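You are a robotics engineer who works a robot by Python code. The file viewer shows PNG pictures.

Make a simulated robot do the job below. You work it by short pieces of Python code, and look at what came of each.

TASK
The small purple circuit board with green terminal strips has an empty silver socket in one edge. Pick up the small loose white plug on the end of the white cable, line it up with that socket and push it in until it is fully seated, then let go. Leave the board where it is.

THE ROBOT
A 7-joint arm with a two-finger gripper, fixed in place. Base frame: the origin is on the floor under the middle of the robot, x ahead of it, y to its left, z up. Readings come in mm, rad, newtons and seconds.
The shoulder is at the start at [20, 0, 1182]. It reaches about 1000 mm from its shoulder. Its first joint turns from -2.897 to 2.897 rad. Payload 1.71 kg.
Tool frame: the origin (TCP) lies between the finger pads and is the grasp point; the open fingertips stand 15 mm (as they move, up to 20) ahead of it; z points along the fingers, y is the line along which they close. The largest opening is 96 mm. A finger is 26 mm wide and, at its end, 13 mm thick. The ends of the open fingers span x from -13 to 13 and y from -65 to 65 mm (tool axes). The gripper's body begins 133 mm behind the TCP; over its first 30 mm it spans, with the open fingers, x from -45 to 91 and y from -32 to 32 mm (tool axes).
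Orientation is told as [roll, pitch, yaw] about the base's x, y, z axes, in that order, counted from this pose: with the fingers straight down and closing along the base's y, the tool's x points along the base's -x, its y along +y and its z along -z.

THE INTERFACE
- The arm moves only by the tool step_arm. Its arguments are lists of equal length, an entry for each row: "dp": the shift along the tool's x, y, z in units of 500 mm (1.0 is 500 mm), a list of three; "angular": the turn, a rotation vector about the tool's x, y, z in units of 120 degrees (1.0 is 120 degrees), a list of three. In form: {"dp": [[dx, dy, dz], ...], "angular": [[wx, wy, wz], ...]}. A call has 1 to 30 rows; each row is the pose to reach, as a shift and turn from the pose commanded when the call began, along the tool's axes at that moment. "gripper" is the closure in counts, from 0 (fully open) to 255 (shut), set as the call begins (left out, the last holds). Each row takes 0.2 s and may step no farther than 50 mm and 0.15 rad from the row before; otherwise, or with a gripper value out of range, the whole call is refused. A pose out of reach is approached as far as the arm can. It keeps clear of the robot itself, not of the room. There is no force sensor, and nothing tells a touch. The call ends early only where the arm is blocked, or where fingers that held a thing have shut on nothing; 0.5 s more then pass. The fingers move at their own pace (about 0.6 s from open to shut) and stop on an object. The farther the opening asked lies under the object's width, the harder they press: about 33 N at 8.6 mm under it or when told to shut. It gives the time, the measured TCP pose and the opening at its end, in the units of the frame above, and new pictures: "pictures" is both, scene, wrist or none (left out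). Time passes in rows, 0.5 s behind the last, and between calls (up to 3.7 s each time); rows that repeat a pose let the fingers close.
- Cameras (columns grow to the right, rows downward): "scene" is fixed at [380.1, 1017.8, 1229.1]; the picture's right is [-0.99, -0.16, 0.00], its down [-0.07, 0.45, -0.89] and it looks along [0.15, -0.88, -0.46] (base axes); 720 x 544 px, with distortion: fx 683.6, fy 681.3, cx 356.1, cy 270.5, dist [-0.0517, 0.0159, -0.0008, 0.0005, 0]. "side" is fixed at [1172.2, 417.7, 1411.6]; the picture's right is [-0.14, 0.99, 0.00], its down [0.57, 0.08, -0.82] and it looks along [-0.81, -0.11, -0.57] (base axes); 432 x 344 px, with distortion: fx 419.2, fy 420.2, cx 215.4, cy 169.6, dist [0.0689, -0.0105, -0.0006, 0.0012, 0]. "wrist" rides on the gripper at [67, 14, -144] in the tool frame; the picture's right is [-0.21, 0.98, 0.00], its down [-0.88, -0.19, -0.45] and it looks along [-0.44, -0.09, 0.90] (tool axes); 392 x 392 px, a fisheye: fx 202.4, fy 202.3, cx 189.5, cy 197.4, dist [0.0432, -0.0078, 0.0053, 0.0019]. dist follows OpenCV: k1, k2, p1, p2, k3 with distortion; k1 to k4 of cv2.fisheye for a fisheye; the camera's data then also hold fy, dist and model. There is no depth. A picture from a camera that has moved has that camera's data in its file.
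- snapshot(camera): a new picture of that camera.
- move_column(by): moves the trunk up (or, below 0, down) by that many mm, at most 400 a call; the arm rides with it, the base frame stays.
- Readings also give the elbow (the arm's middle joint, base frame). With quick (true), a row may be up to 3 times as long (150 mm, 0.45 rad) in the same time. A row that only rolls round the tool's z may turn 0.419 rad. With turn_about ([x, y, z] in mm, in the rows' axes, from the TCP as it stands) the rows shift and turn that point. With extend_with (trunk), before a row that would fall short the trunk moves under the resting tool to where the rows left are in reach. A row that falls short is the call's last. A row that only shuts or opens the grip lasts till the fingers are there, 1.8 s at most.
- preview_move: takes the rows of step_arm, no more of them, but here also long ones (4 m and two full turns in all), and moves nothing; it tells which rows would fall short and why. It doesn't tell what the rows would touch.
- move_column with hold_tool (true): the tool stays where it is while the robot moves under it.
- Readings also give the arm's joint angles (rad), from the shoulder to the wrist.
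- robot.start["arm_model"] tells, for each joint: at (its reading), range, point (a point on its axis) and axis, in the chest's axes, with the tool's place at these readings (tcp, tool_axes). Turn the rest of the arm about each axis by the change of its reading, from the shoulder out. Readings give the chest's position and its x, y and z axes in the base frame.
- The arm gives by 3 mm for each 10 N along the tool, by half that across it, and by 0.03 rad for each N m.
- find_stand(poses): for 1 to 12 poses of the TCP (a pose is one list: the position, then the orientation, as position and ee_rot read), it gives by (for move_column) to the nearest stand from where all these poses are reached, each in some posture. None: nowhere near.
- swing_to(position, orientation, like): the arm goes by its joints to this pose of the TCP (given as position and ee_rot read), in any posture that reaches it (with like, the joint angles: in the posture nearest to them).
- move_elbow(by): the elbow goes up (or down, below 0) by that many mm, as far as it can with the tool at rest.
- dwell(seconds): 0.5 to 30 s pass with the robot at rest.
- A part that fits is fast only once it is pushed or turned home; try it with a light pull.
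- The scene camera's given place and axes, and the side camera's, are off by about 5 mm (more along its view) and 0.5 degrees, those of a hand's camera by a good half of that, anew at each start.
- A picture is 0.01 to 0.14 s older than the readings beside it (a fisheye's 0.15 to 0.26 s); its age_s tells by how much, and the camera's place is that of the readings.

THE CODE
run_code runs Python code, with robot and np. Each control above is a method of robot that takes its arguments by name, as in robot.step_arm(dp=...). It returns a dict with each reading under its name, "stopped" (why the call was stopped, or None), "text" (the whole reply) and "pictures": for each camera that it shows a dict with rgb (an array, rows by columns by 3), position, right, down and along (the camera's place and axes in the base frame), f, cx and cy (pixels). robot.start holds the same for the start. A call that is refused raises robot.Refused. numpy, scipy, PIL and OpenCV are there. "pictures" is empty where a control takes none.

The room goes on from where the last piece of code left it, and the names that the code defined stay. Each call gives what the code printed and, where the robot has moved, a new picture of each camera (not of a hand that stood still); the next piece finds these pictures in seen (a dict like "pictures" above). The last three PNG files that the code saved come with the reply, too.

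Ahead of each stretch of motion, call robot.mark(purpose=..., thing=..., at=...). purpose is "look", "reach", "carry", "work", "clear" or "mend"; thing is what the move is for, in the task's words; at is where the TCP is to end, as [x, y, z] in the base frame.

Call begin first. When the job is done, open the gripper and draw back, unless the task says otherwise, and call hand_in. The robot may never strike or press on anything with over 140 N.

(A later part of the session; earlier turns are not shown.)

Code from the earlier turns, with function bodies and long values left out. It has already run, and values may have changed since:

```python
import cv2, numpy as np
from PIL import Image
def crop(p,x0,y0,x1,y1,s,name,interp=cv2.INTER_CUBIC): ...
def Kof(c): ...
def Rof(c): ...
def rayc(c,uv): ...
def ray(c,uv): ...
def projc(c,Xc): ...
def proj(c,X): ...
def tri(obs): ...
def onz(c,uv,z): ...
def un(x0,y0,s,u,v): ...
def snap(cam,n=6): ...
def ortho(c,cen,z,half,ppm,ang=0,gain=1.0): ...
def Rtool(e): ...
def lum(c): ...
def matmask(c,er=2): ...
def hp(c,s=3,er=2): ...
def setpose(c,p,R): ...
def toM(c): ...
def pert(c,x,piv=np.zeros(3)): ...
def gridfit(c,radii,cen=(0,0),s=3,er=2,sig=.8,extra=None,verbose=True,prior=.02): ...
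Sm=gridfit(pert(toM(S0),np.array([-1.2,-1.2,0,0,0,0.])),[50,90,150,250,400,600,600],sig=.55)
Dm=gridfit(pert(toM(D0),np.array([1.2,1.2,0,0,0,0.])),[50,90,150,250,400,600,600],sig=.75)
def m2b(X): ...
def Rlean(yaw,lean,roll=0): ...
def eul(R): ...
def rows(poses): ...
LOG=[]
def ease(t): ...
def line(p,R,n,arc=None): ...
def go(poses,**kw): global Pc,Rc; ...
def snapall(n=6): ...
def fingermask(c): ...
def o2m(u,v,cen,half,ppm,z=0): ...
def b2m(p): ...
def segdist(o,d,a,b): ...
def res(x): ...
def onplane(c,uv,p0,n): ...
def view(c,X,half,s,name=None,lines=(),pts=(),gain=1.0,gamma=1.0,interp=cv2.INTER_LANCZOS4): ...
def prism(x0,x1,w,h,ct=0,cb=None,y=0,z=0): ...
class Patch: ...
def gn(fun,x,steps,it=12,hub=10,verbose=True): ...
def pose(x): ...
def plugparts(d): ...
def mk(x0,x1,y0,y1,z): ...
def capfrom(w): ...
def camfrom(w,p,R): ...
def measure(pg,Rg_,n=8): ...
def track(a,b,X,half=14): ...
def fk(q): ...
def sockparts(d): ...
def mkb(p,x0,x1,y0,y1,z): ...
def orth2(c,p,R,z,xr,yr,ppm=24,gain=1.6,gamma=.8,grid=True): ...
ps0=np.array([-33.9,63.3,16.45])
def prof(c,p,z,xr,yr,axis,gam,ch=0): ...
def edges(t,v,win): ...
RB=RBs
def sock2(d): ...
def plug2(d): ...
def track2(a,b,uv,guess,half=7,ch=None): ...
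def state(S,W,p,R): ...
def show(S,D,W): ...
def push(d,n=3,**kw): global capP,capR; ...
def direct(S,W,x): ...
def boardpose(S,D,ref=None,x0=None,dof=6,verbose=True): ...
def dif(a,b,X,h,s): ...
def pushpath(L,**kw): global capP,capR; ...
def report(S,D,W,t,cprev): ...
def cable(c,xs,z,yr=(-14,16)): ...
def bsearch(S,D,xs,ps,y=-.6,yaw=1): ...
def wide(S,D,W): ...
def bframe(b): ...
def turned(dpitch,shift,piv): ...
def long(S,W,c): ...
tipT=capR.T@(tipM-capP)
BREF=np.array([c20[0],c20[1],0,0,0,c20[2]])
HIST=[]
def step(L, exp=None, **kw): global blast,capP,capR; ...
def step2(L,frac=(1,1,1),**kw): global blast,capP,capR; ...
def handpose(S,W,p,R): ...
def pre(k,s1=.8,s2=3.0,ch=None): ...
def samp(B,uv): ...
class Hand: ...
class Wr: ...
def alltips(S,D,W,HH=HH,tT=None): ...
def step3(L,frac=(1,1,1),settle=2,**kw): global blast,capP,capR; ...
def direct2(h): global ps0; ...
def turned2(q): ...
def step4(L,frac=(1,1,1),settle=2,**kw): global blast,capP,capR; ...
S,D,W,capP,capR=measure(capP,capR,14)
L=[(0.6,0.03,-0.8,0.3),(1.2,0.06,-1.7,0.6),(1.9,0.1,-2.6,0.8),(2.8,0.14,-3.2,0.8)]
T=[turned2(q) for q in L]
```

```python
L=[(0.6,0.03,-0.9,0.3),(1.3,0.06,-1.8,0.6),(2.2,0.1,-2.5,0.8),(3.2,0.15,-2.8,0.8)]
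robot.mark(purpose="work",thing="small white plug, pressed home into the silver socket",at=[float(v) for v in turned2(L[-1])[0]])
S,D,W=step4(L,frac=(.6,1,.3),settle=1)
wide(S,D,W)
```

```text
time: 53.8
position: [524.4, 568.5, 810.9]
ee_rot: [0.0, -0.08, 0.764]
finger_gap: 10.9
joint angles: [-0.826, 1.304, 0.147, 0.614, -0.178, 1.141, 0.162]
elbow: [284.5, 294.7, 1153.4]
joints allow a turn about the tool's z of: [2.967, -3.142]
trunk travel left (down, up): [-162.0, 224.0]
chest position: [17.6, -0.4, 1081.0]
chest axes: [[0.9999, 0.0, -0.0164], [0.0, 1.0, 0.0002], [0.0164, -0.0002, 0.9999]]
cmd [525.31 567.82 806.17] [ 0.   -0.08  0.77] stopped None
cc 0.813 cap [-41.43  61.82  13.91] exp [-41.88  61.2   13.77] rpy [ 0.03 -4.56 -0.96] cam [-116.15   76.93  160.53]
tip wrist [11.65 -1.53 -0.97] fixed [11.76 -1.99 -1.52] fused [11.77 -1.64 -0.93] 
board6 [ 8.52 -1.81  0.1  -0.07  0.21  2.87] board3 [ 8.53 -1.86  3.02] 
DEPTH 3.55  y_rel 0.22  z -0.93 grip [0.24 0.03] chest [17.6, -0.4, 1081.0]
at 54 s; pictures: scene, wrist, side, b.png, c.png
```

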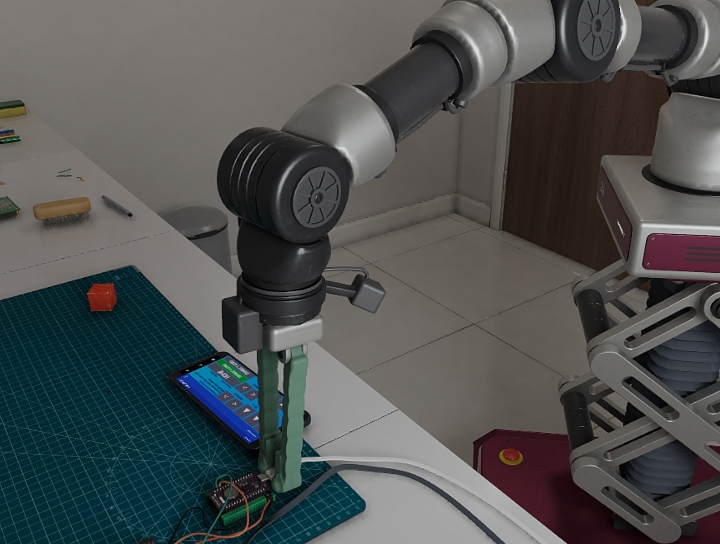

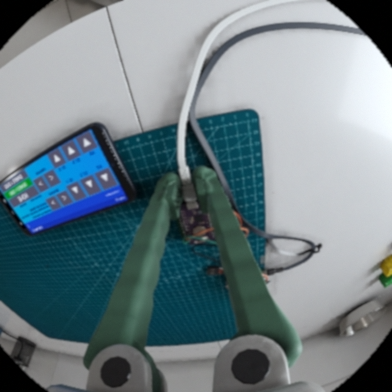

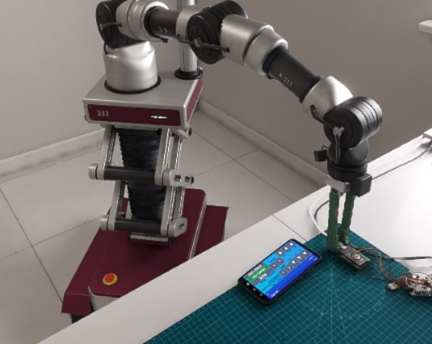

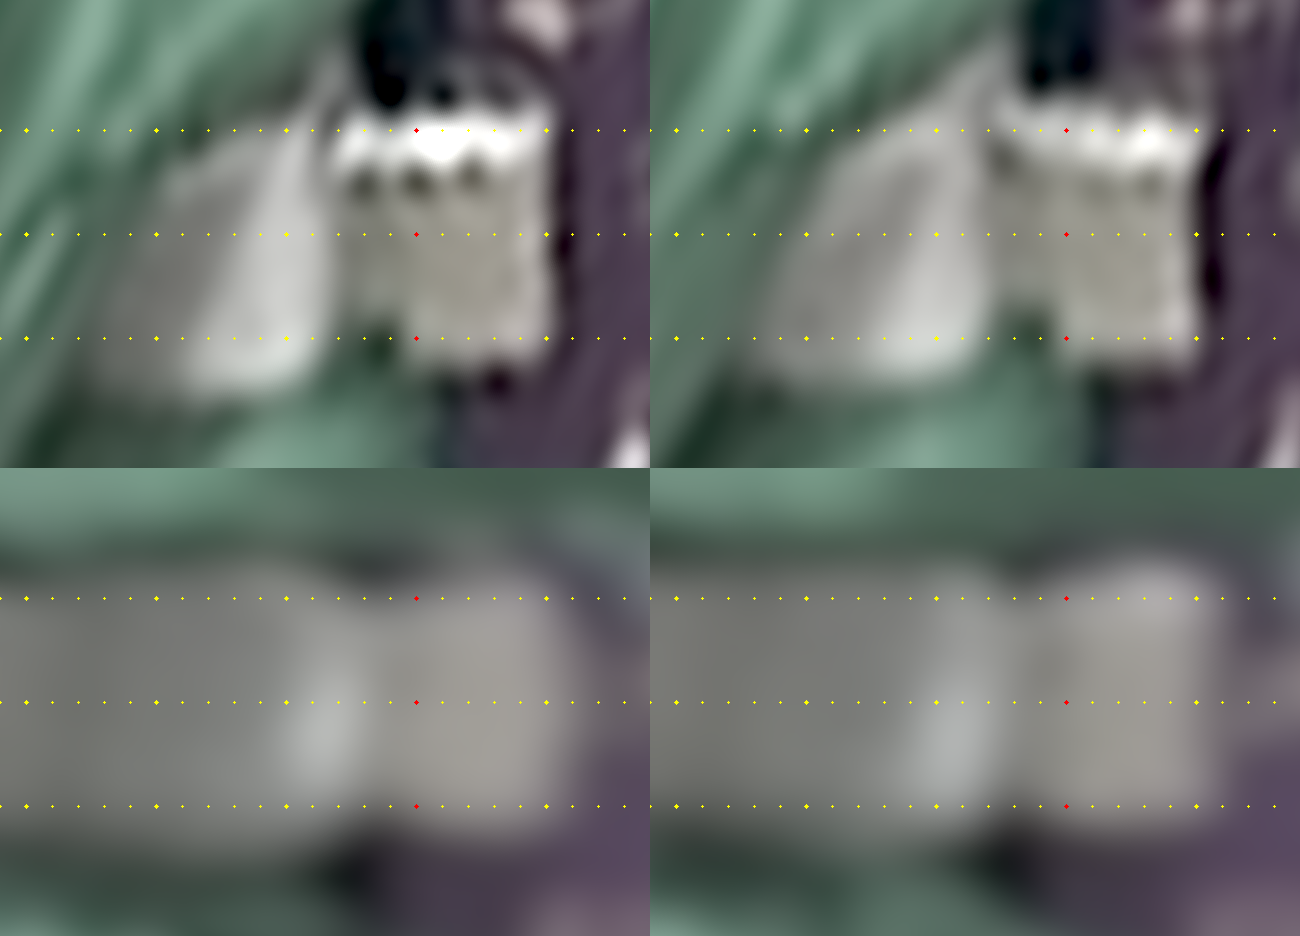

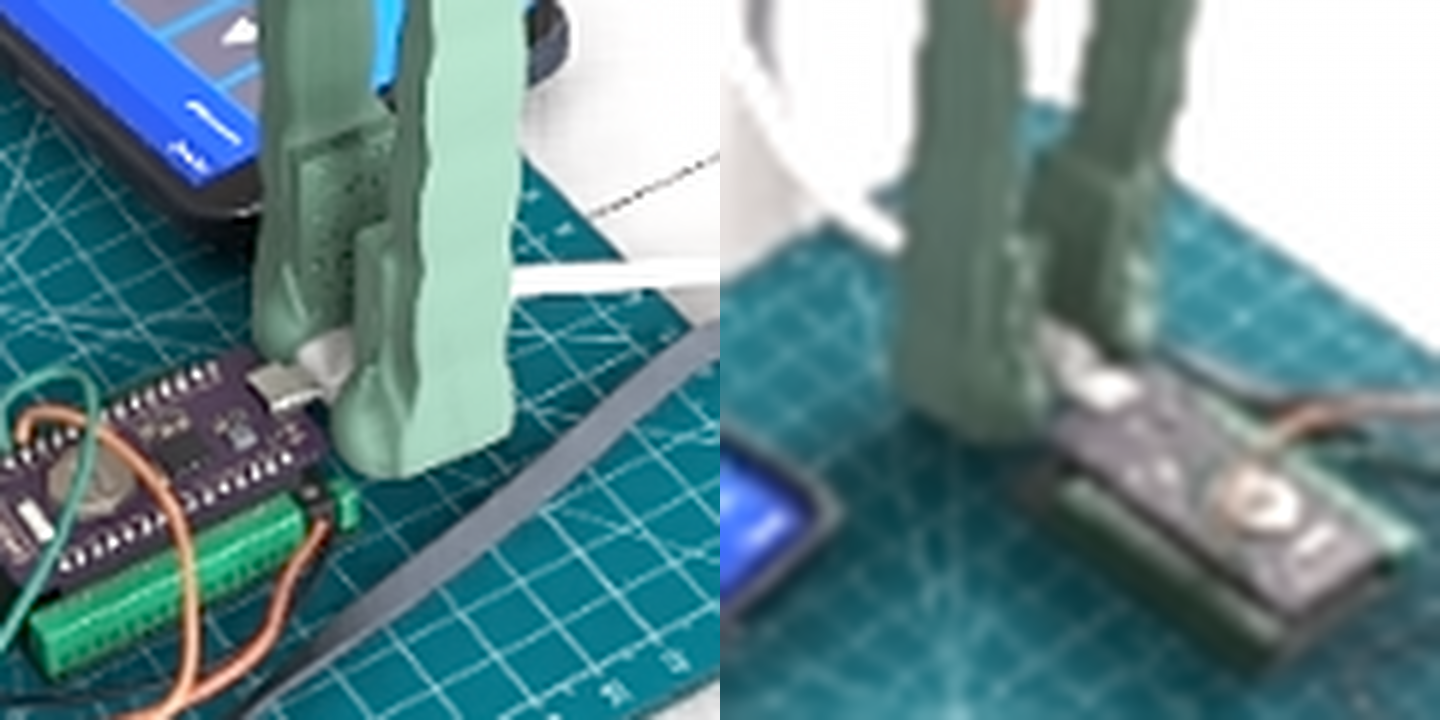

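```python
L=[(0.2,0.0,-1.1,0.5),(0.9,0.0,-2.0,1.0),(1.7,0.0,-2.4,1.2),(2.3,0.0,-2.5,1.2)]
print(robot.preview_move(**rows([turned2(q)[:2] for q in L]))['text'])
robot.mark(purpose="work",thing="small white plug, pressed home into the silver socket",at=[float(v) for v in turned2(L[-1])[0]])
S,D,W=step4(L,frac=(.6,1,.3),settle=1)
wide(S,D,W)
```

```text
every row is in reach
time: 54.9
position: [528.1, 571.6, 810.2]
ee_rot: [0.004, -0.054, 0.764]
finger_gap: 10.9
joint angles: [-0.833, 1.384, 0.152, 0.438, -0.171, 1.262, 0.14]
elbow: [286.9, 298.8, 1120.0]
joints allow a turn about the tool's z of: [2.793, -3.142]
trunk travel left (down, up): [-162.0, 224.0]
chest position: [17.4, -0.6, 1081.0]
chest axes: [[0.9999, 0.0, -0.0162], [0.0, 1.0, 0.0003], [0.0162, -0.0003, 0.9999]]
cmd [527.21 569.5  804.09] [ 0.   -0.06  0.77] stopped None
cc 0.806 cap [-37.7   61.76  13.52] exp [-40.02  61.85  13.41] rpy [ 0.28 -2.99 -1.01] cam [-108.37   76.21  162.2 ]
tip wrist [15.35 -1.36 -1.73] fixed [15.28 -2.07 -2.63] fused [15.27 -1.3  -1.71] 
board6 [11.95 -1.59  0.08 -0.18  0.29  2.75] board3 [11.98 -1.62  2.93] 
DEPTH 3.62  y_rel 0.32  z -1.71 grip [ 0.17 -0.46] chest [17.4, -0.6, 1081.0]
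at 55 s; pictures: scene, wrist, side, b.png, c.png
```

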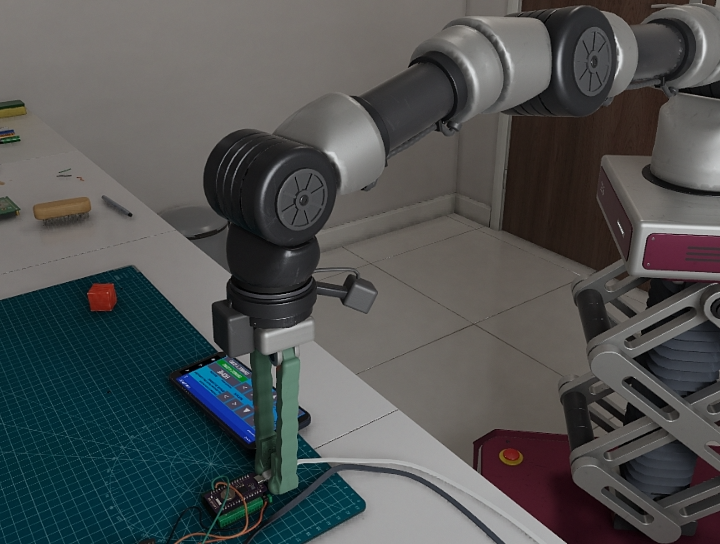

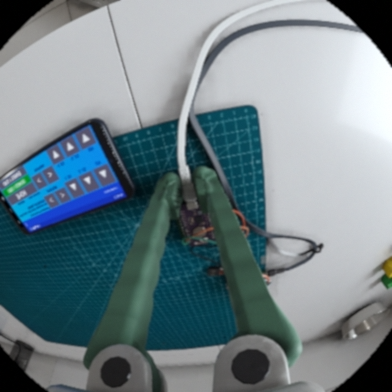

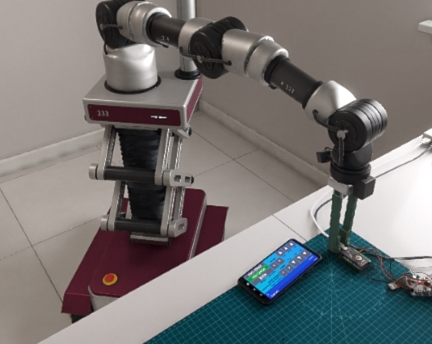

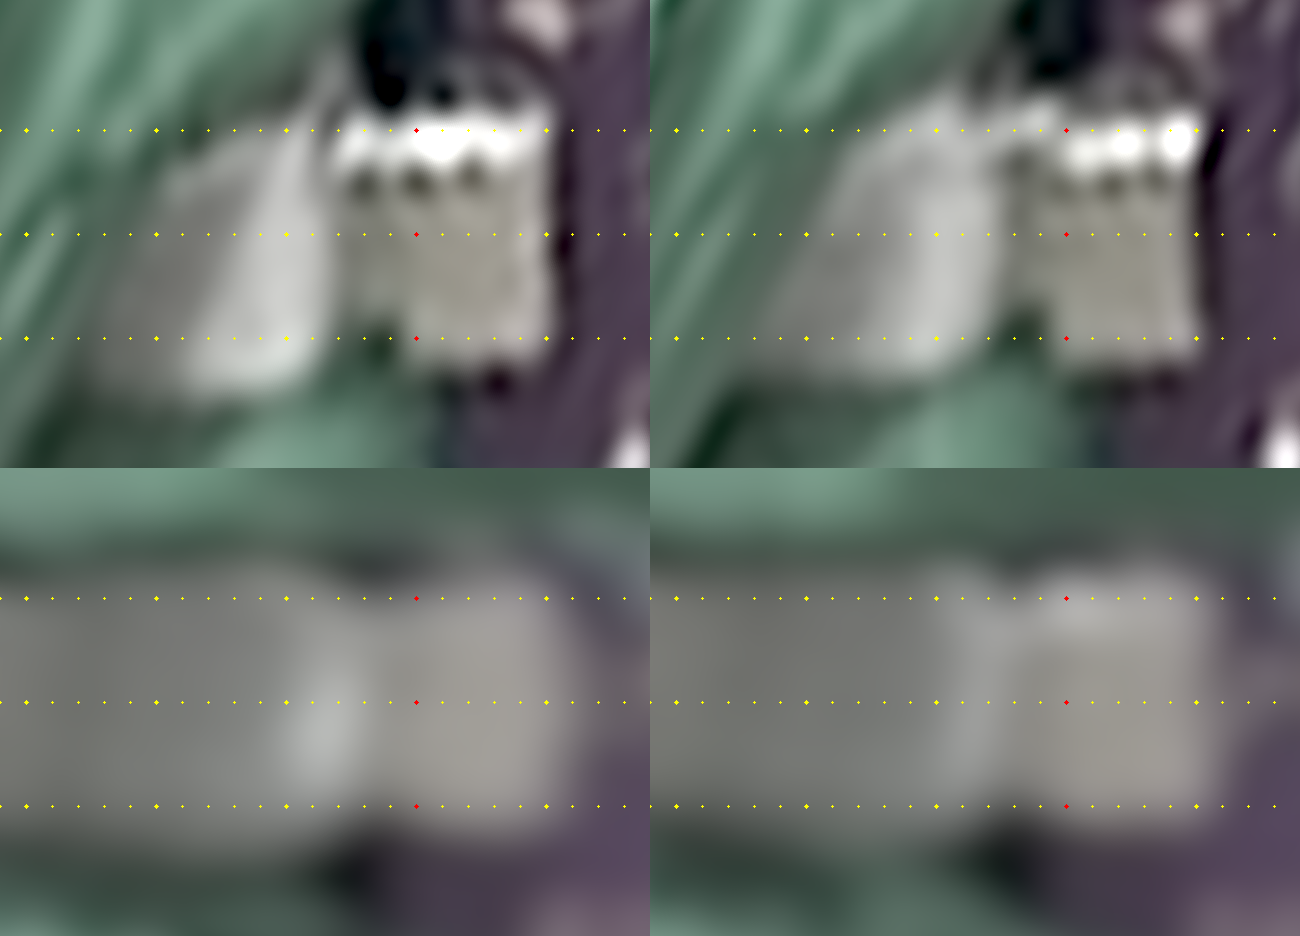

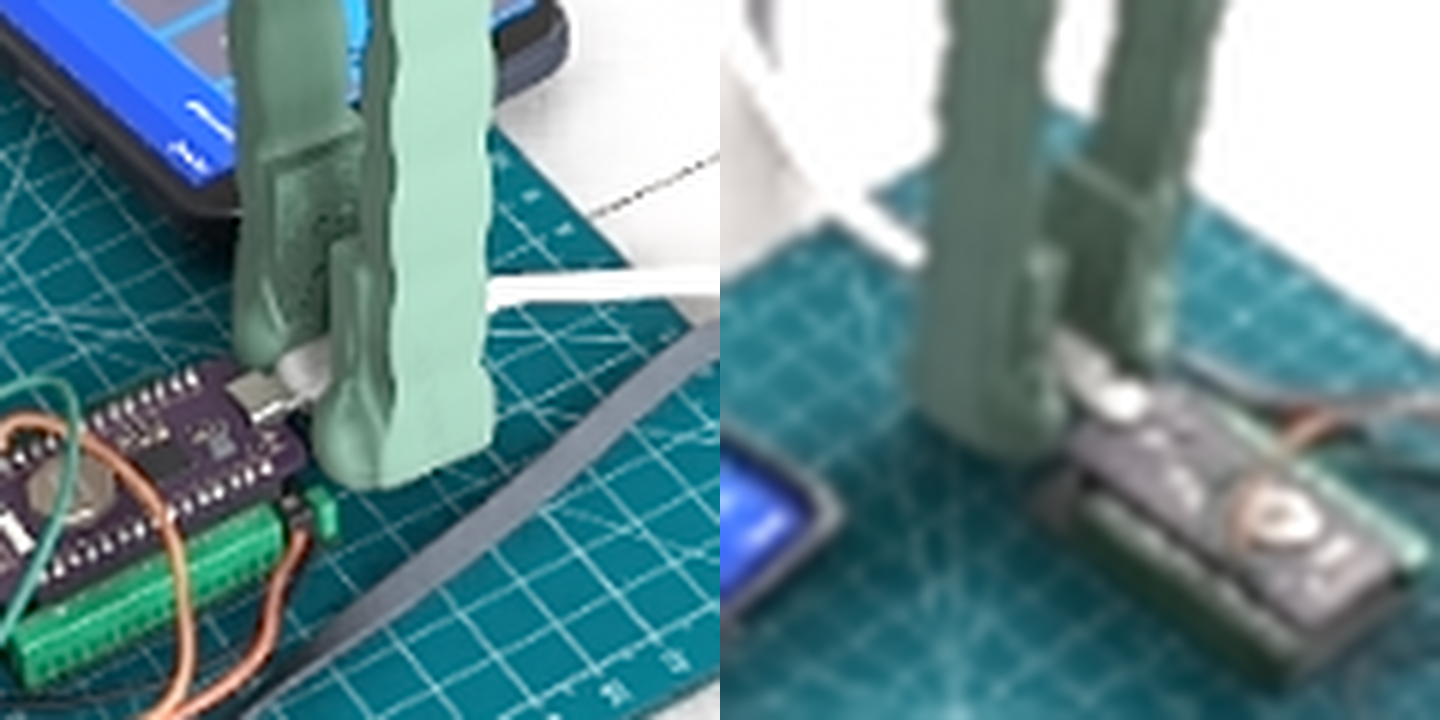

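```python
L=[(0.0,0.0,2.0,-0.2),(0.0,-0.1,4.2,-0.5),(-0.3,-0.2,5.1,-0.6),(-1.3,-0.2,5.1,-0.6),(-2.2,-0.2,5.1,-0.6)]
robot.mark(purpose="work",thing="small white plug, light pull to check its seat",at=[float(v) for v in turned2(L[-1])[0]])
S,D,W=step4(L,frac=(.9,1,.3),settle=1)
wide(S,D,W)
```

```text
time: 56.2
position: [525.3, 569.5, 812.1]
ee_rot: [-0.002, -0.065, 0.765]
finger_gap: 10.9
joint angles: [-0.829, 1.319, 0.147, 0.576, -0.178, 1.178, 0.157]
elbow: [284.2, 297.0, 1145.5]
joints allow a turn about the tool's z of: [2.967, -3.142]
trunk travel left (down, up): [-162.0, 224.0]
chest position: [17.7, -0.3, 1081.0]
chest axes: [[0.9999, 0.0, -0.0165], [0.0, 1.0, 0.0], [0.0165, 0.0, 0.9999]]
cmd [525.6  567.81 808.98] [ 0.   -0.07  0.77] stopped None
cc 0.814 cap [-42.36  61.73  14.03] exp [-39.68  61.81  14.86] rpy [-0.15 -3.76 -0.93] cam [-115.03   77.26  161.64]
tip wrist [10.7  -1.65 -1.02] fixed [10.75 -2.3  -1.81] fused [10.78 -1.71 -1.02] 
board6 [ 7.62 -2.01  0.16 -0.49  0.28  2.47] board3 [ 7.64 -2.04  2.56] 
DEPTH 3.46  y_rel 0.33  z -1.02 grip [ 0.16 -0.51] chest [17.7, -0.3, 1081.0]
at 56 s; pictures: scene, wrist, side, b.png, c.png
```

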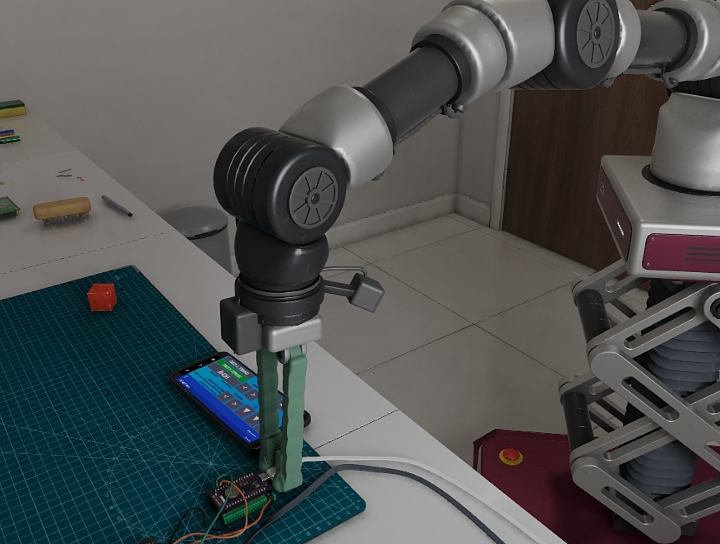

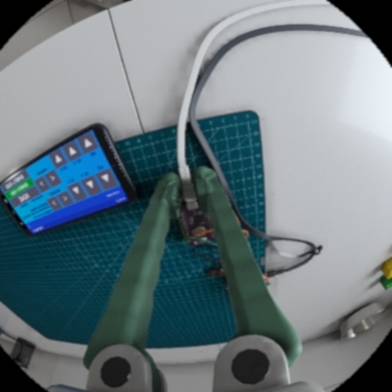

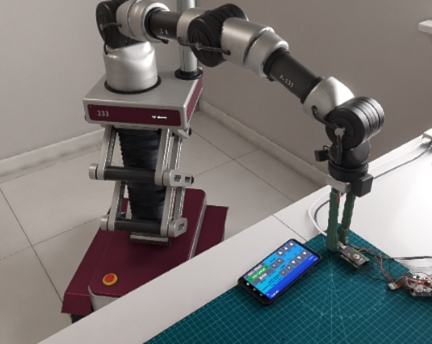

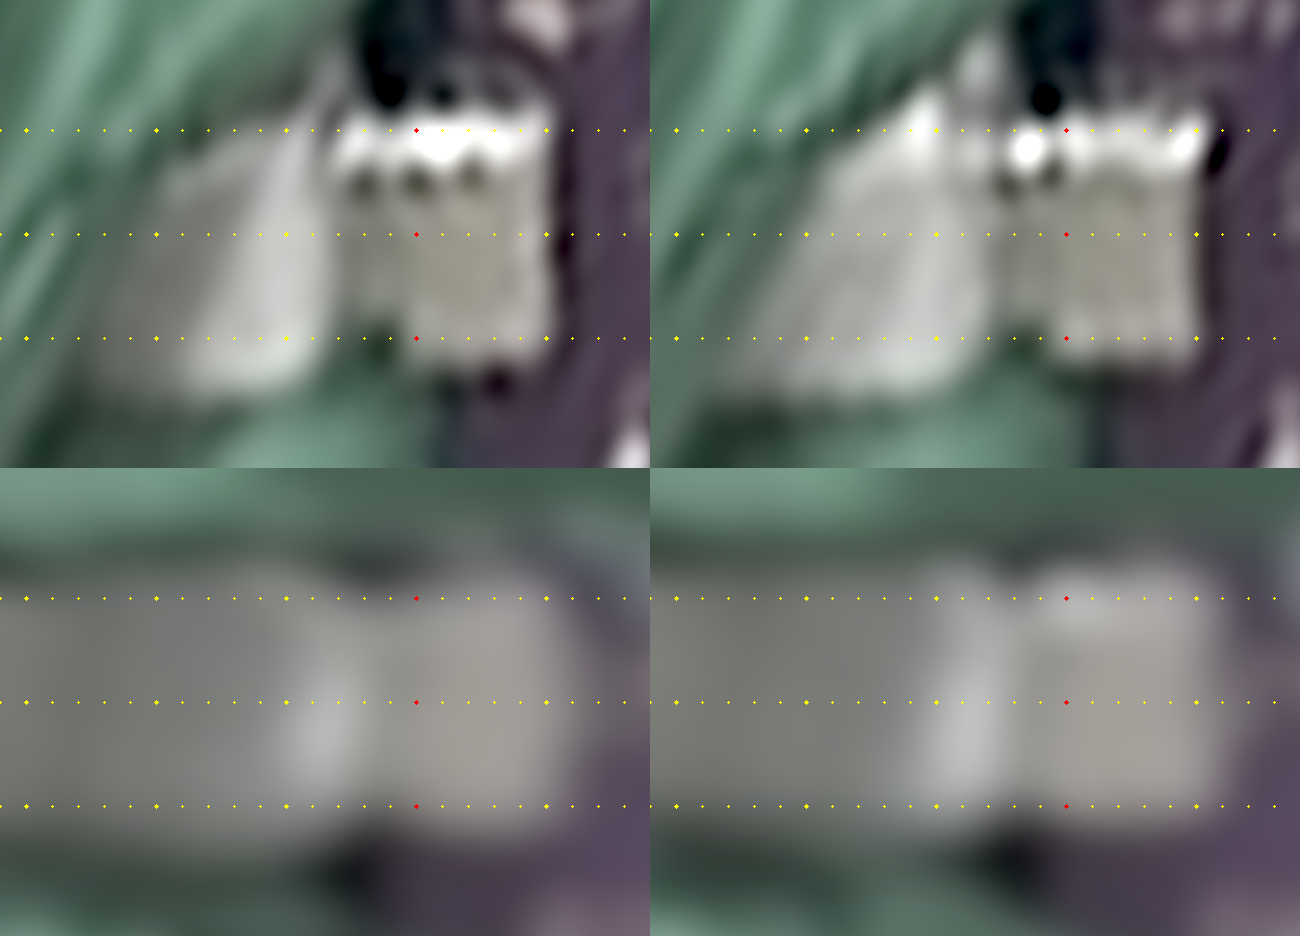

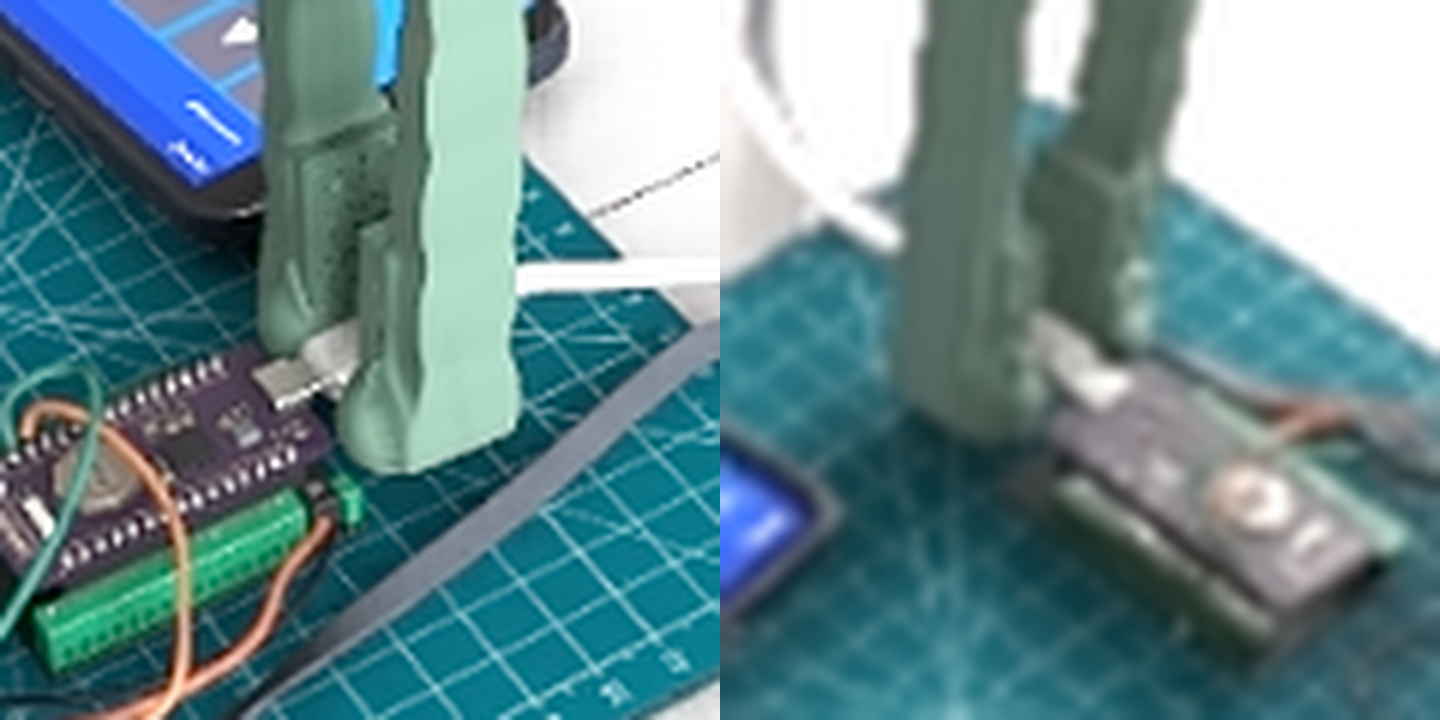

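```python
L=[(-0.7,0.0,0.2),(-1.9,-0.05,0.4),(-2.8,-0.1,0.4)]
robot.mark(purpose="mend",thing="purple circuit board, drawn back to its place by the seated plug",at=[float(v) for v in turned2(L[-1])[0]])
S,D,W=step4(L,frac=(1,1,1),settle=1)
wide(S,D,W)
```

```text
time: 57.4
position: [523.1, 566.8, 812.7]
ee_rot: [-0.002, -0.065, 0.765]
finger_gap: 10.9
joint angles: [-0.826, 1.299, 0.145, 0.621, -0.178, 1.154, 0.161]
elbow: [284.7, 298.1, 1153.8]
joints allow a turn about the tool's z of: [2.967, -3.316]
trunk travel left (down, up): [-162.0, 224.0]
chest position: [17.8, -0.3, 1081.0]
chest axes: [[0.9999, 0.0, -0.0166], [0.0, 1.0, 0.0], [0.0166, 0.0, 0.9999]]
cmd [523.57 565.88 809.38] [ 0.   -0.07  0.77] stopped None
cc 0.813 cap [-45.1  61.2  14.4] exp [-45.14  61.91  14.4 ] rpy [-0.13 -3.75 -0.92] cam [-117.74   76.64  162.03]
tip wrist [ 8.03 -2.35 -0.66] fixed [ 7.62 -3.12 -1.03] fused [ 7.75 -2.41  0.  ] 
board6 [ 5.94 -2.83  0.58 -0.14  0.86  2.35] board3 [ 5.91 -3.27  2.95] 
DEPTH 2.11  y_rel 0.86  z 0.00 grip [ 0.19 -0.48] chest [17.8, -0.3, 1081.0]
at 57 s; pictures: scene, wrist, side, b.png, c.png
```

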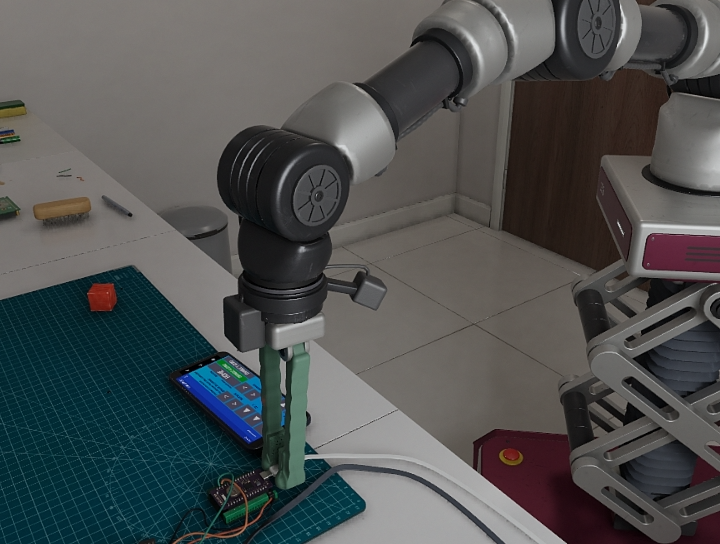

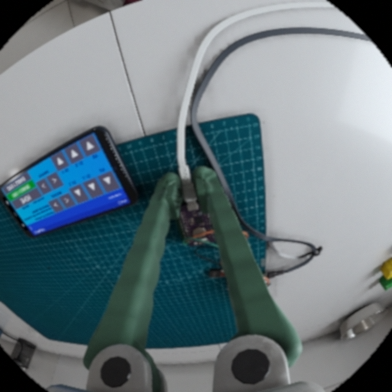

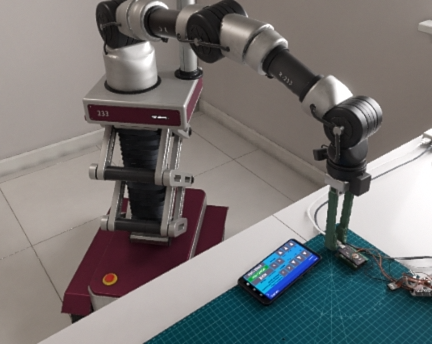

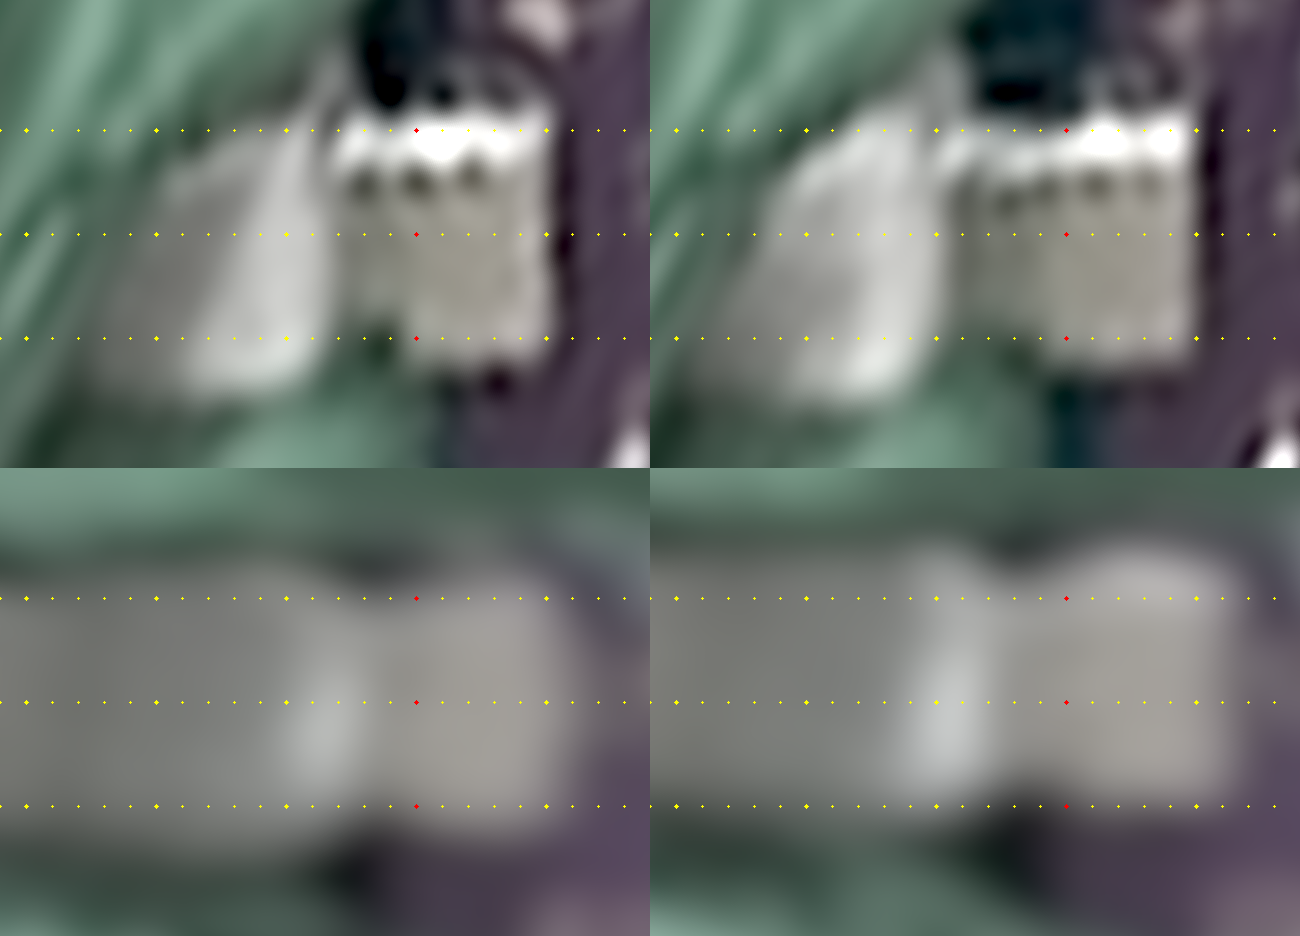

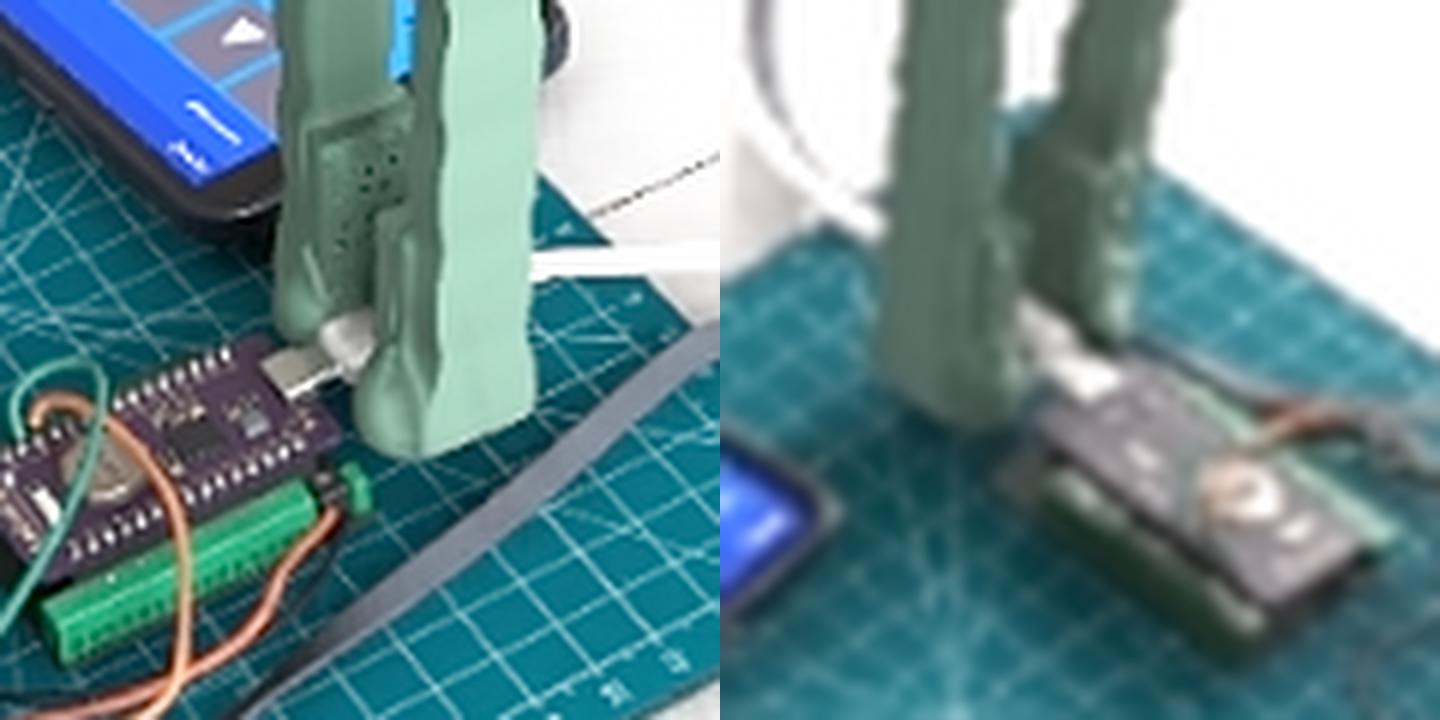

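```python
for i in (0,1,17,18,19):
    l=LOG[i]; print(i,list(l.keys()),l['r']['finger_gap'])
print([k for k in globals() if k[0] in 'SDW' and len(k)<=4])
l=LOG[18]
Wm=l['Wm']
p,R=bframe([BREF[0],BREF[1],0,0,0,0])
im1=orth2(Wm,p,R,0.5,(-60,65),28,11,1.3,.7)
l=LOG[1]
im2=orth2(l['Wm'],ps0+RB@[-20,-22,-13],RB,0.5,(-60,65),20,11,1.3,.7)
Image.fromarray(np.vstack([im1,im2])).save('a.png')
S0_=setpose(LOG[0]['S'],Sm['position'],Rof(Sm))
view(S0_,ps0+[-5,-5,-5],70,10,'b.png',gain=1.6,gamma=.7)
D0_=setpose(LOG[0]['D'],Dm['position'],Rof(Dm))
view(D0_,ps0+[5,-5,-5],45,14,'c.png',gain=1.3,gamma=.7);
```

```text
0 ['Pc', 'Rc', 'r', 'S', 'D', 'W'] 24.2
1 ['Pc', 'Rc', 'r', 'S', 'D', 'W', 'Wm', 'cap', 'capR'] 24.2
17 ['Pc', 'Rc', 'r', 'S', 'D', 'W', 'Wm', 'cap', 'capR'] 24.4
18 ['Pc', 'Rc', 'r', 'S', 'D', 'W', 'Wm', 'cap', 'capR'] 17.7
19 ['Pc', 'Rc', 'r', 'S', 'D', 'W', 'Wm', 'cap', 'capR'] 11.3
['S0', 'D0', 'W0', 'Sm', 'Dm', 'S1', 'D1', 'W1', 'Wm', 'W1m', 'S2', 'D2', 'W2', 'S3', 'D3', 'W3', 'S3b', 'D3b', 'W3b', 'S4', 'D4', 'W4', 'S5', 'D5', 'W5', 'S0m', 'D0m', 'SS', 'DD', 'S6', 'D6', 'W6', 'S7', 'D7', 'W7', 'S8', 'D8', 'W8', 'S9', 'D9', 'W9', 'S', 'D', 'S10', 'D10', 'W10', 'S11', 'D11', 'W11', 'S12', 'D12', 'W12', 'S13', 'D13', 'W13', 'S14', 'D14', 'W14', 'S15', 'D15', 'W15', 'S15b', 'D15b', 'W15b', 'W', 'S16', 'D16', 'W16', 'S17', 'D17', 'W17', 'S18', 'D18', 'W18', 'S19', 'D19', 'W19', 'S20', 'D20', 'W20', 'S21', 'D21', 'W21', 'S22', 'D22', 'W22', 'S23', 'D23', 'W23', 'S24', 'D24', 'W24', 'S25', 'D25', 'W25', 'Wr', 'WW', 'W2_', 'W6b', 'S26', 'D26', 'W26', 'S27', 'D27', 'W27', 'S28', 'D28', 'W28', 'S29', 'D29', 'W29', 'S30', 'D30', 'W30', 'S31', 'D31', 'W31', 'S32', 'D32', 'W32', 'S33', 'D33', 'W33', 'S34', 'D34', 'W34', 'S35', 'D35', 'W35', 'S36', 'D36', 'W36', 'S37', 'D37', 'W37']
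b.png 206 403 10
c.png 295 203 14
at 57 s; pictures: a.png, b.png, c.png
```

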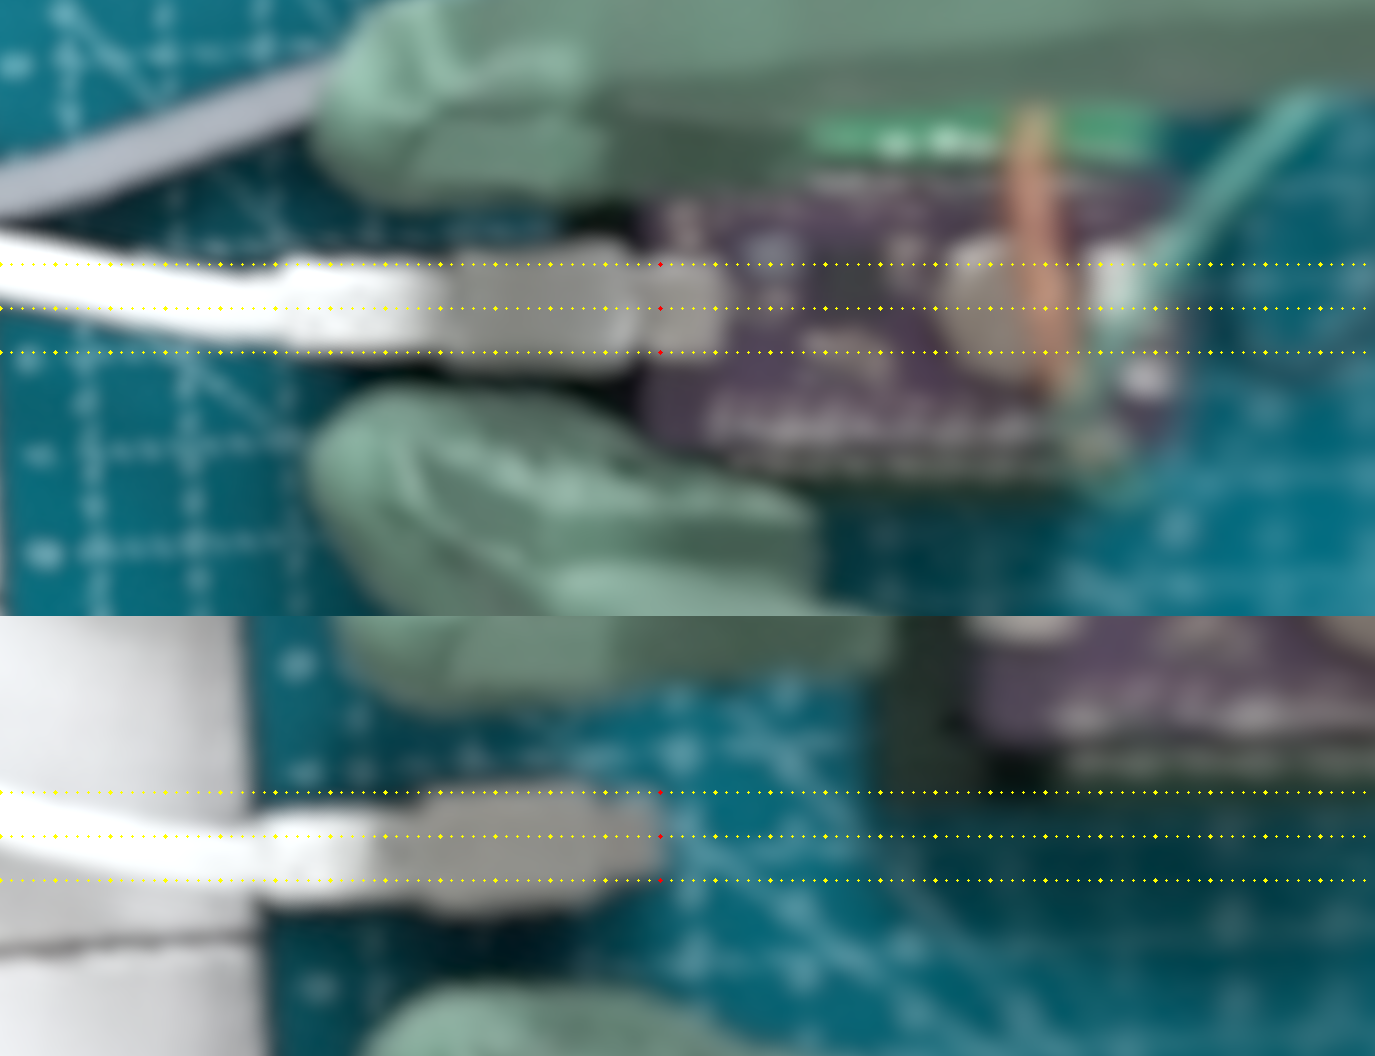

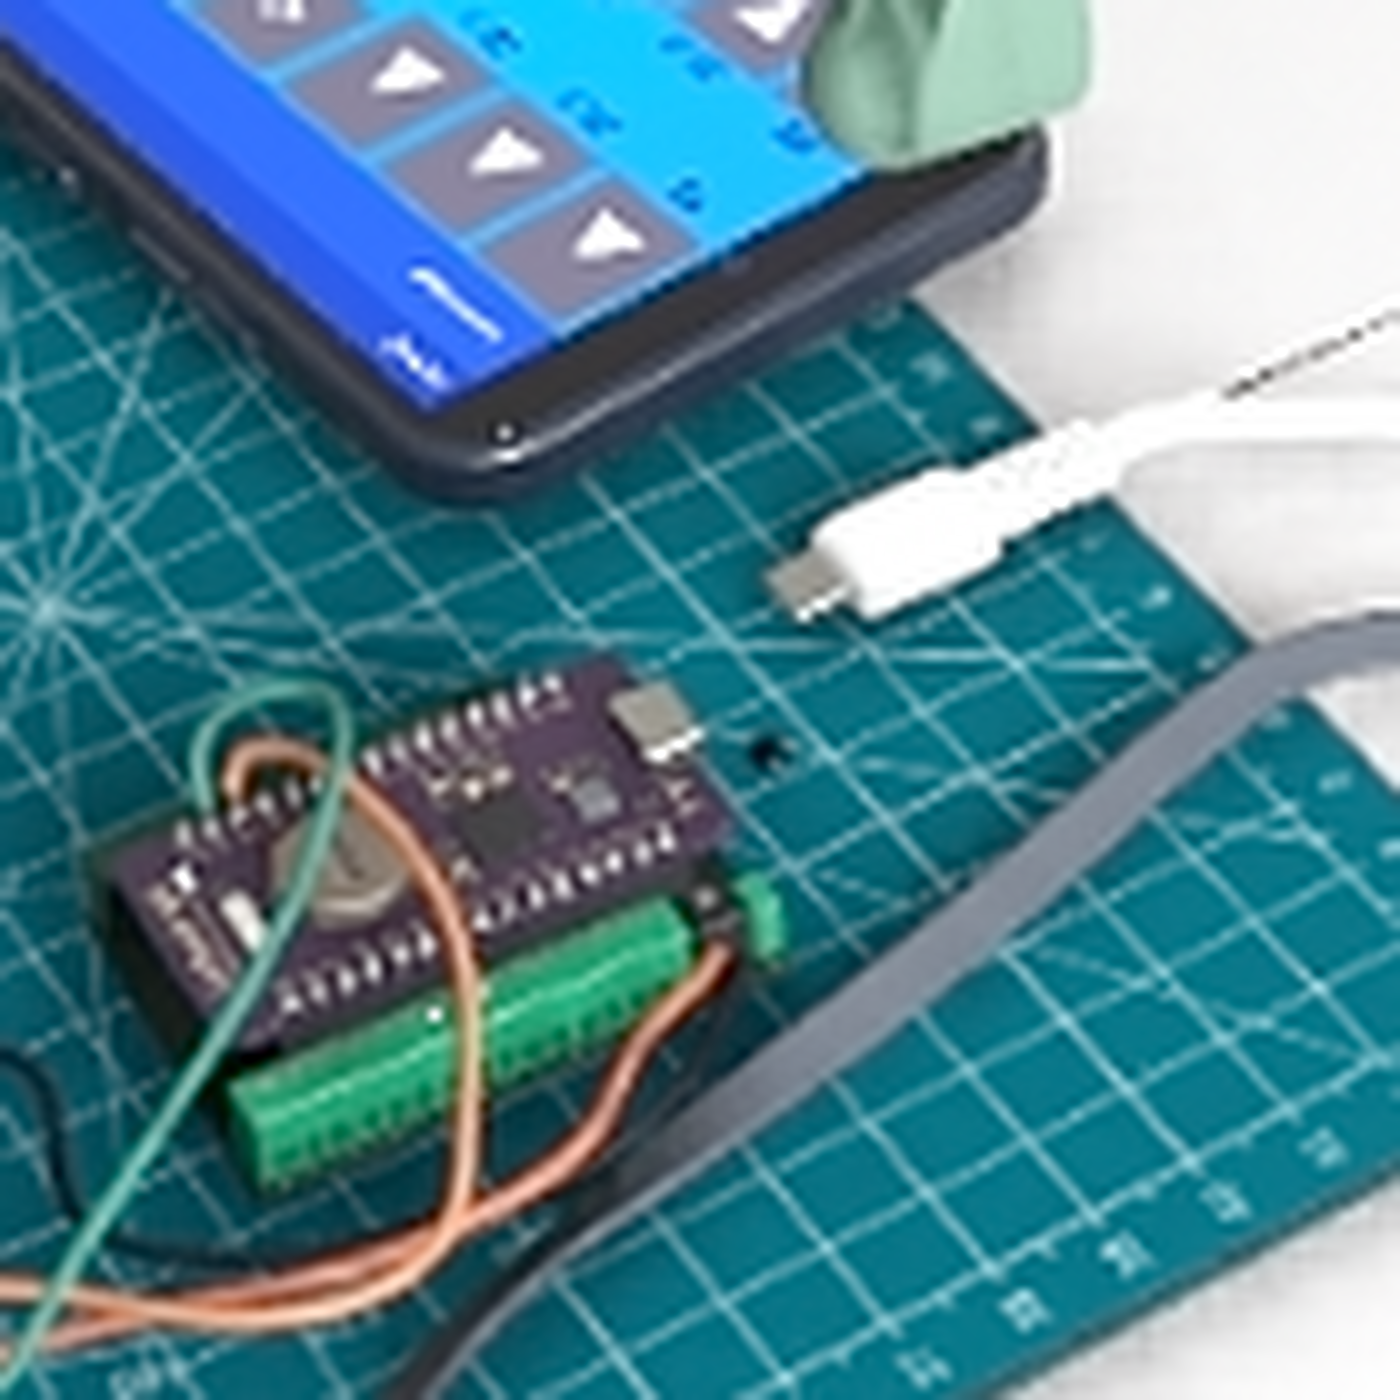

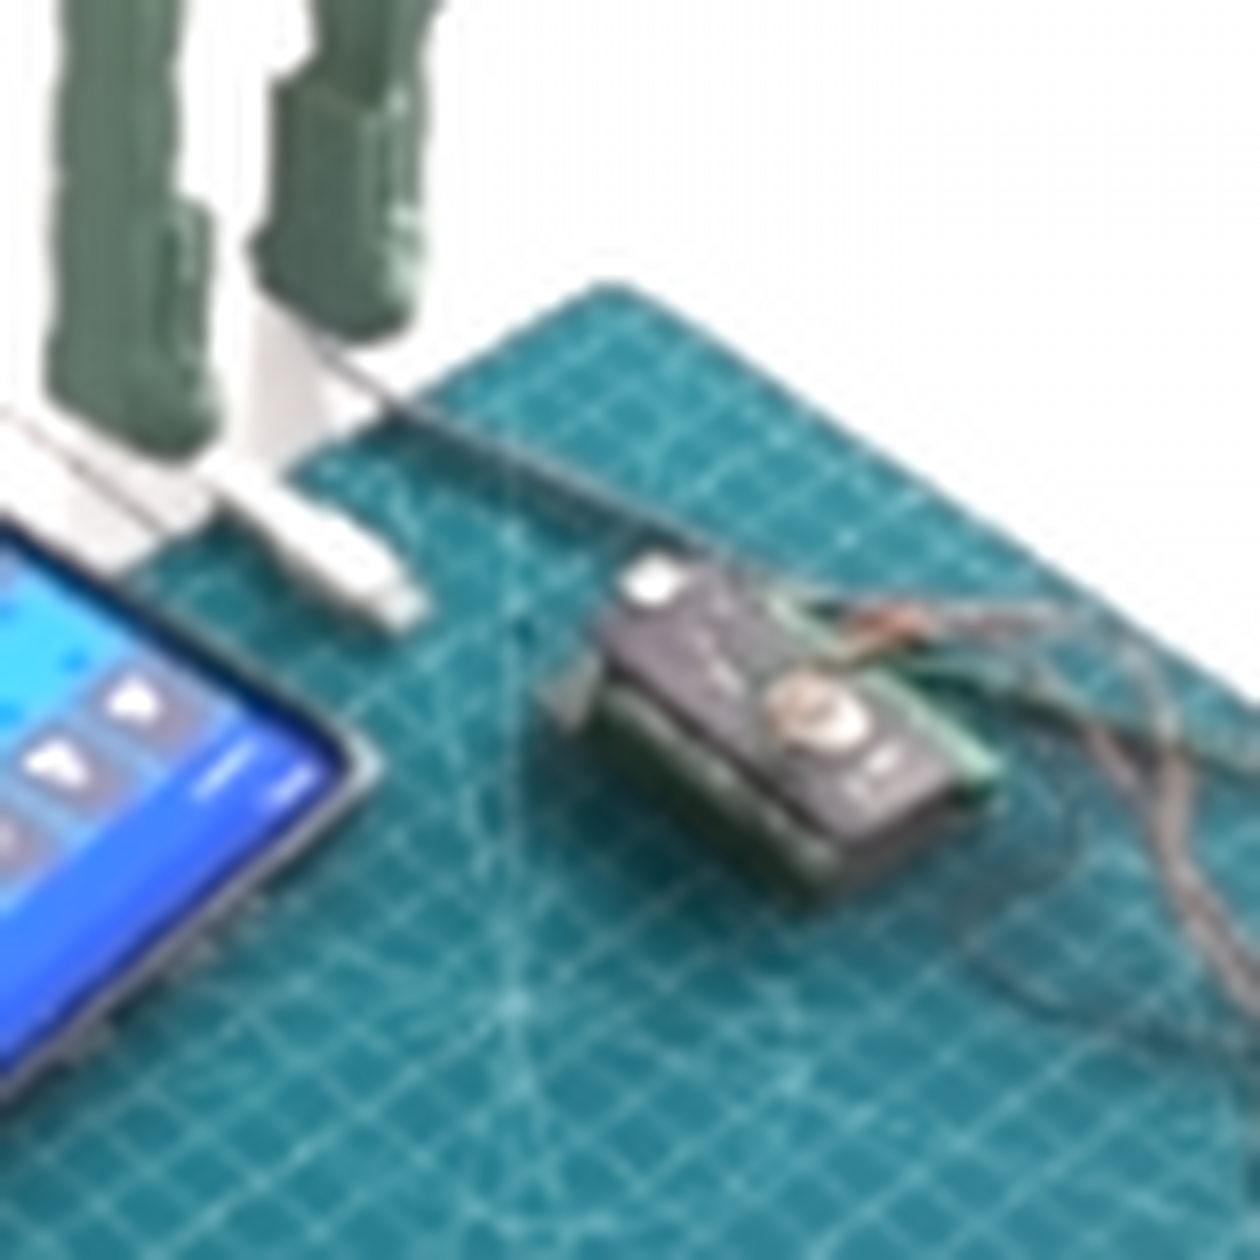

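```python
def pair(a,b,key,box,s):
    A=lum(LOG[a][key]);B=lum(LOG[b][key]); x0,y0,x1,y1=box
    im=np.dstack([A,B,B])[y0:y1,x0:x1]
    d=(A-B)[y0:y1,x0:x1]
    im=np.clip(im*1.1+np.dstack([d,-d,-d])*1.5,0,255).astype(np.uint8)
    return cv2.resize(im,None,fx=s,fy=s,interpolation=cv2.INTER_CUBIC)
box=(100,420,560,544)
Image.fromarray(np.vstack([pair(0,9,'S',box,3),pair(30,38,'S',box,3),pair(37,39,'S',box,3)])).save('a.png')
box=(290,110,432,310)
Image.fromarray(np.hstack([pair(0,9,'D',box,4),pair(30,38,'D',box,4),pair(37,39,'D',box,4)])).save('b.png')
print(len(LOG))
```

```text
41
at 57 s; pictures: a.png, b.png
```

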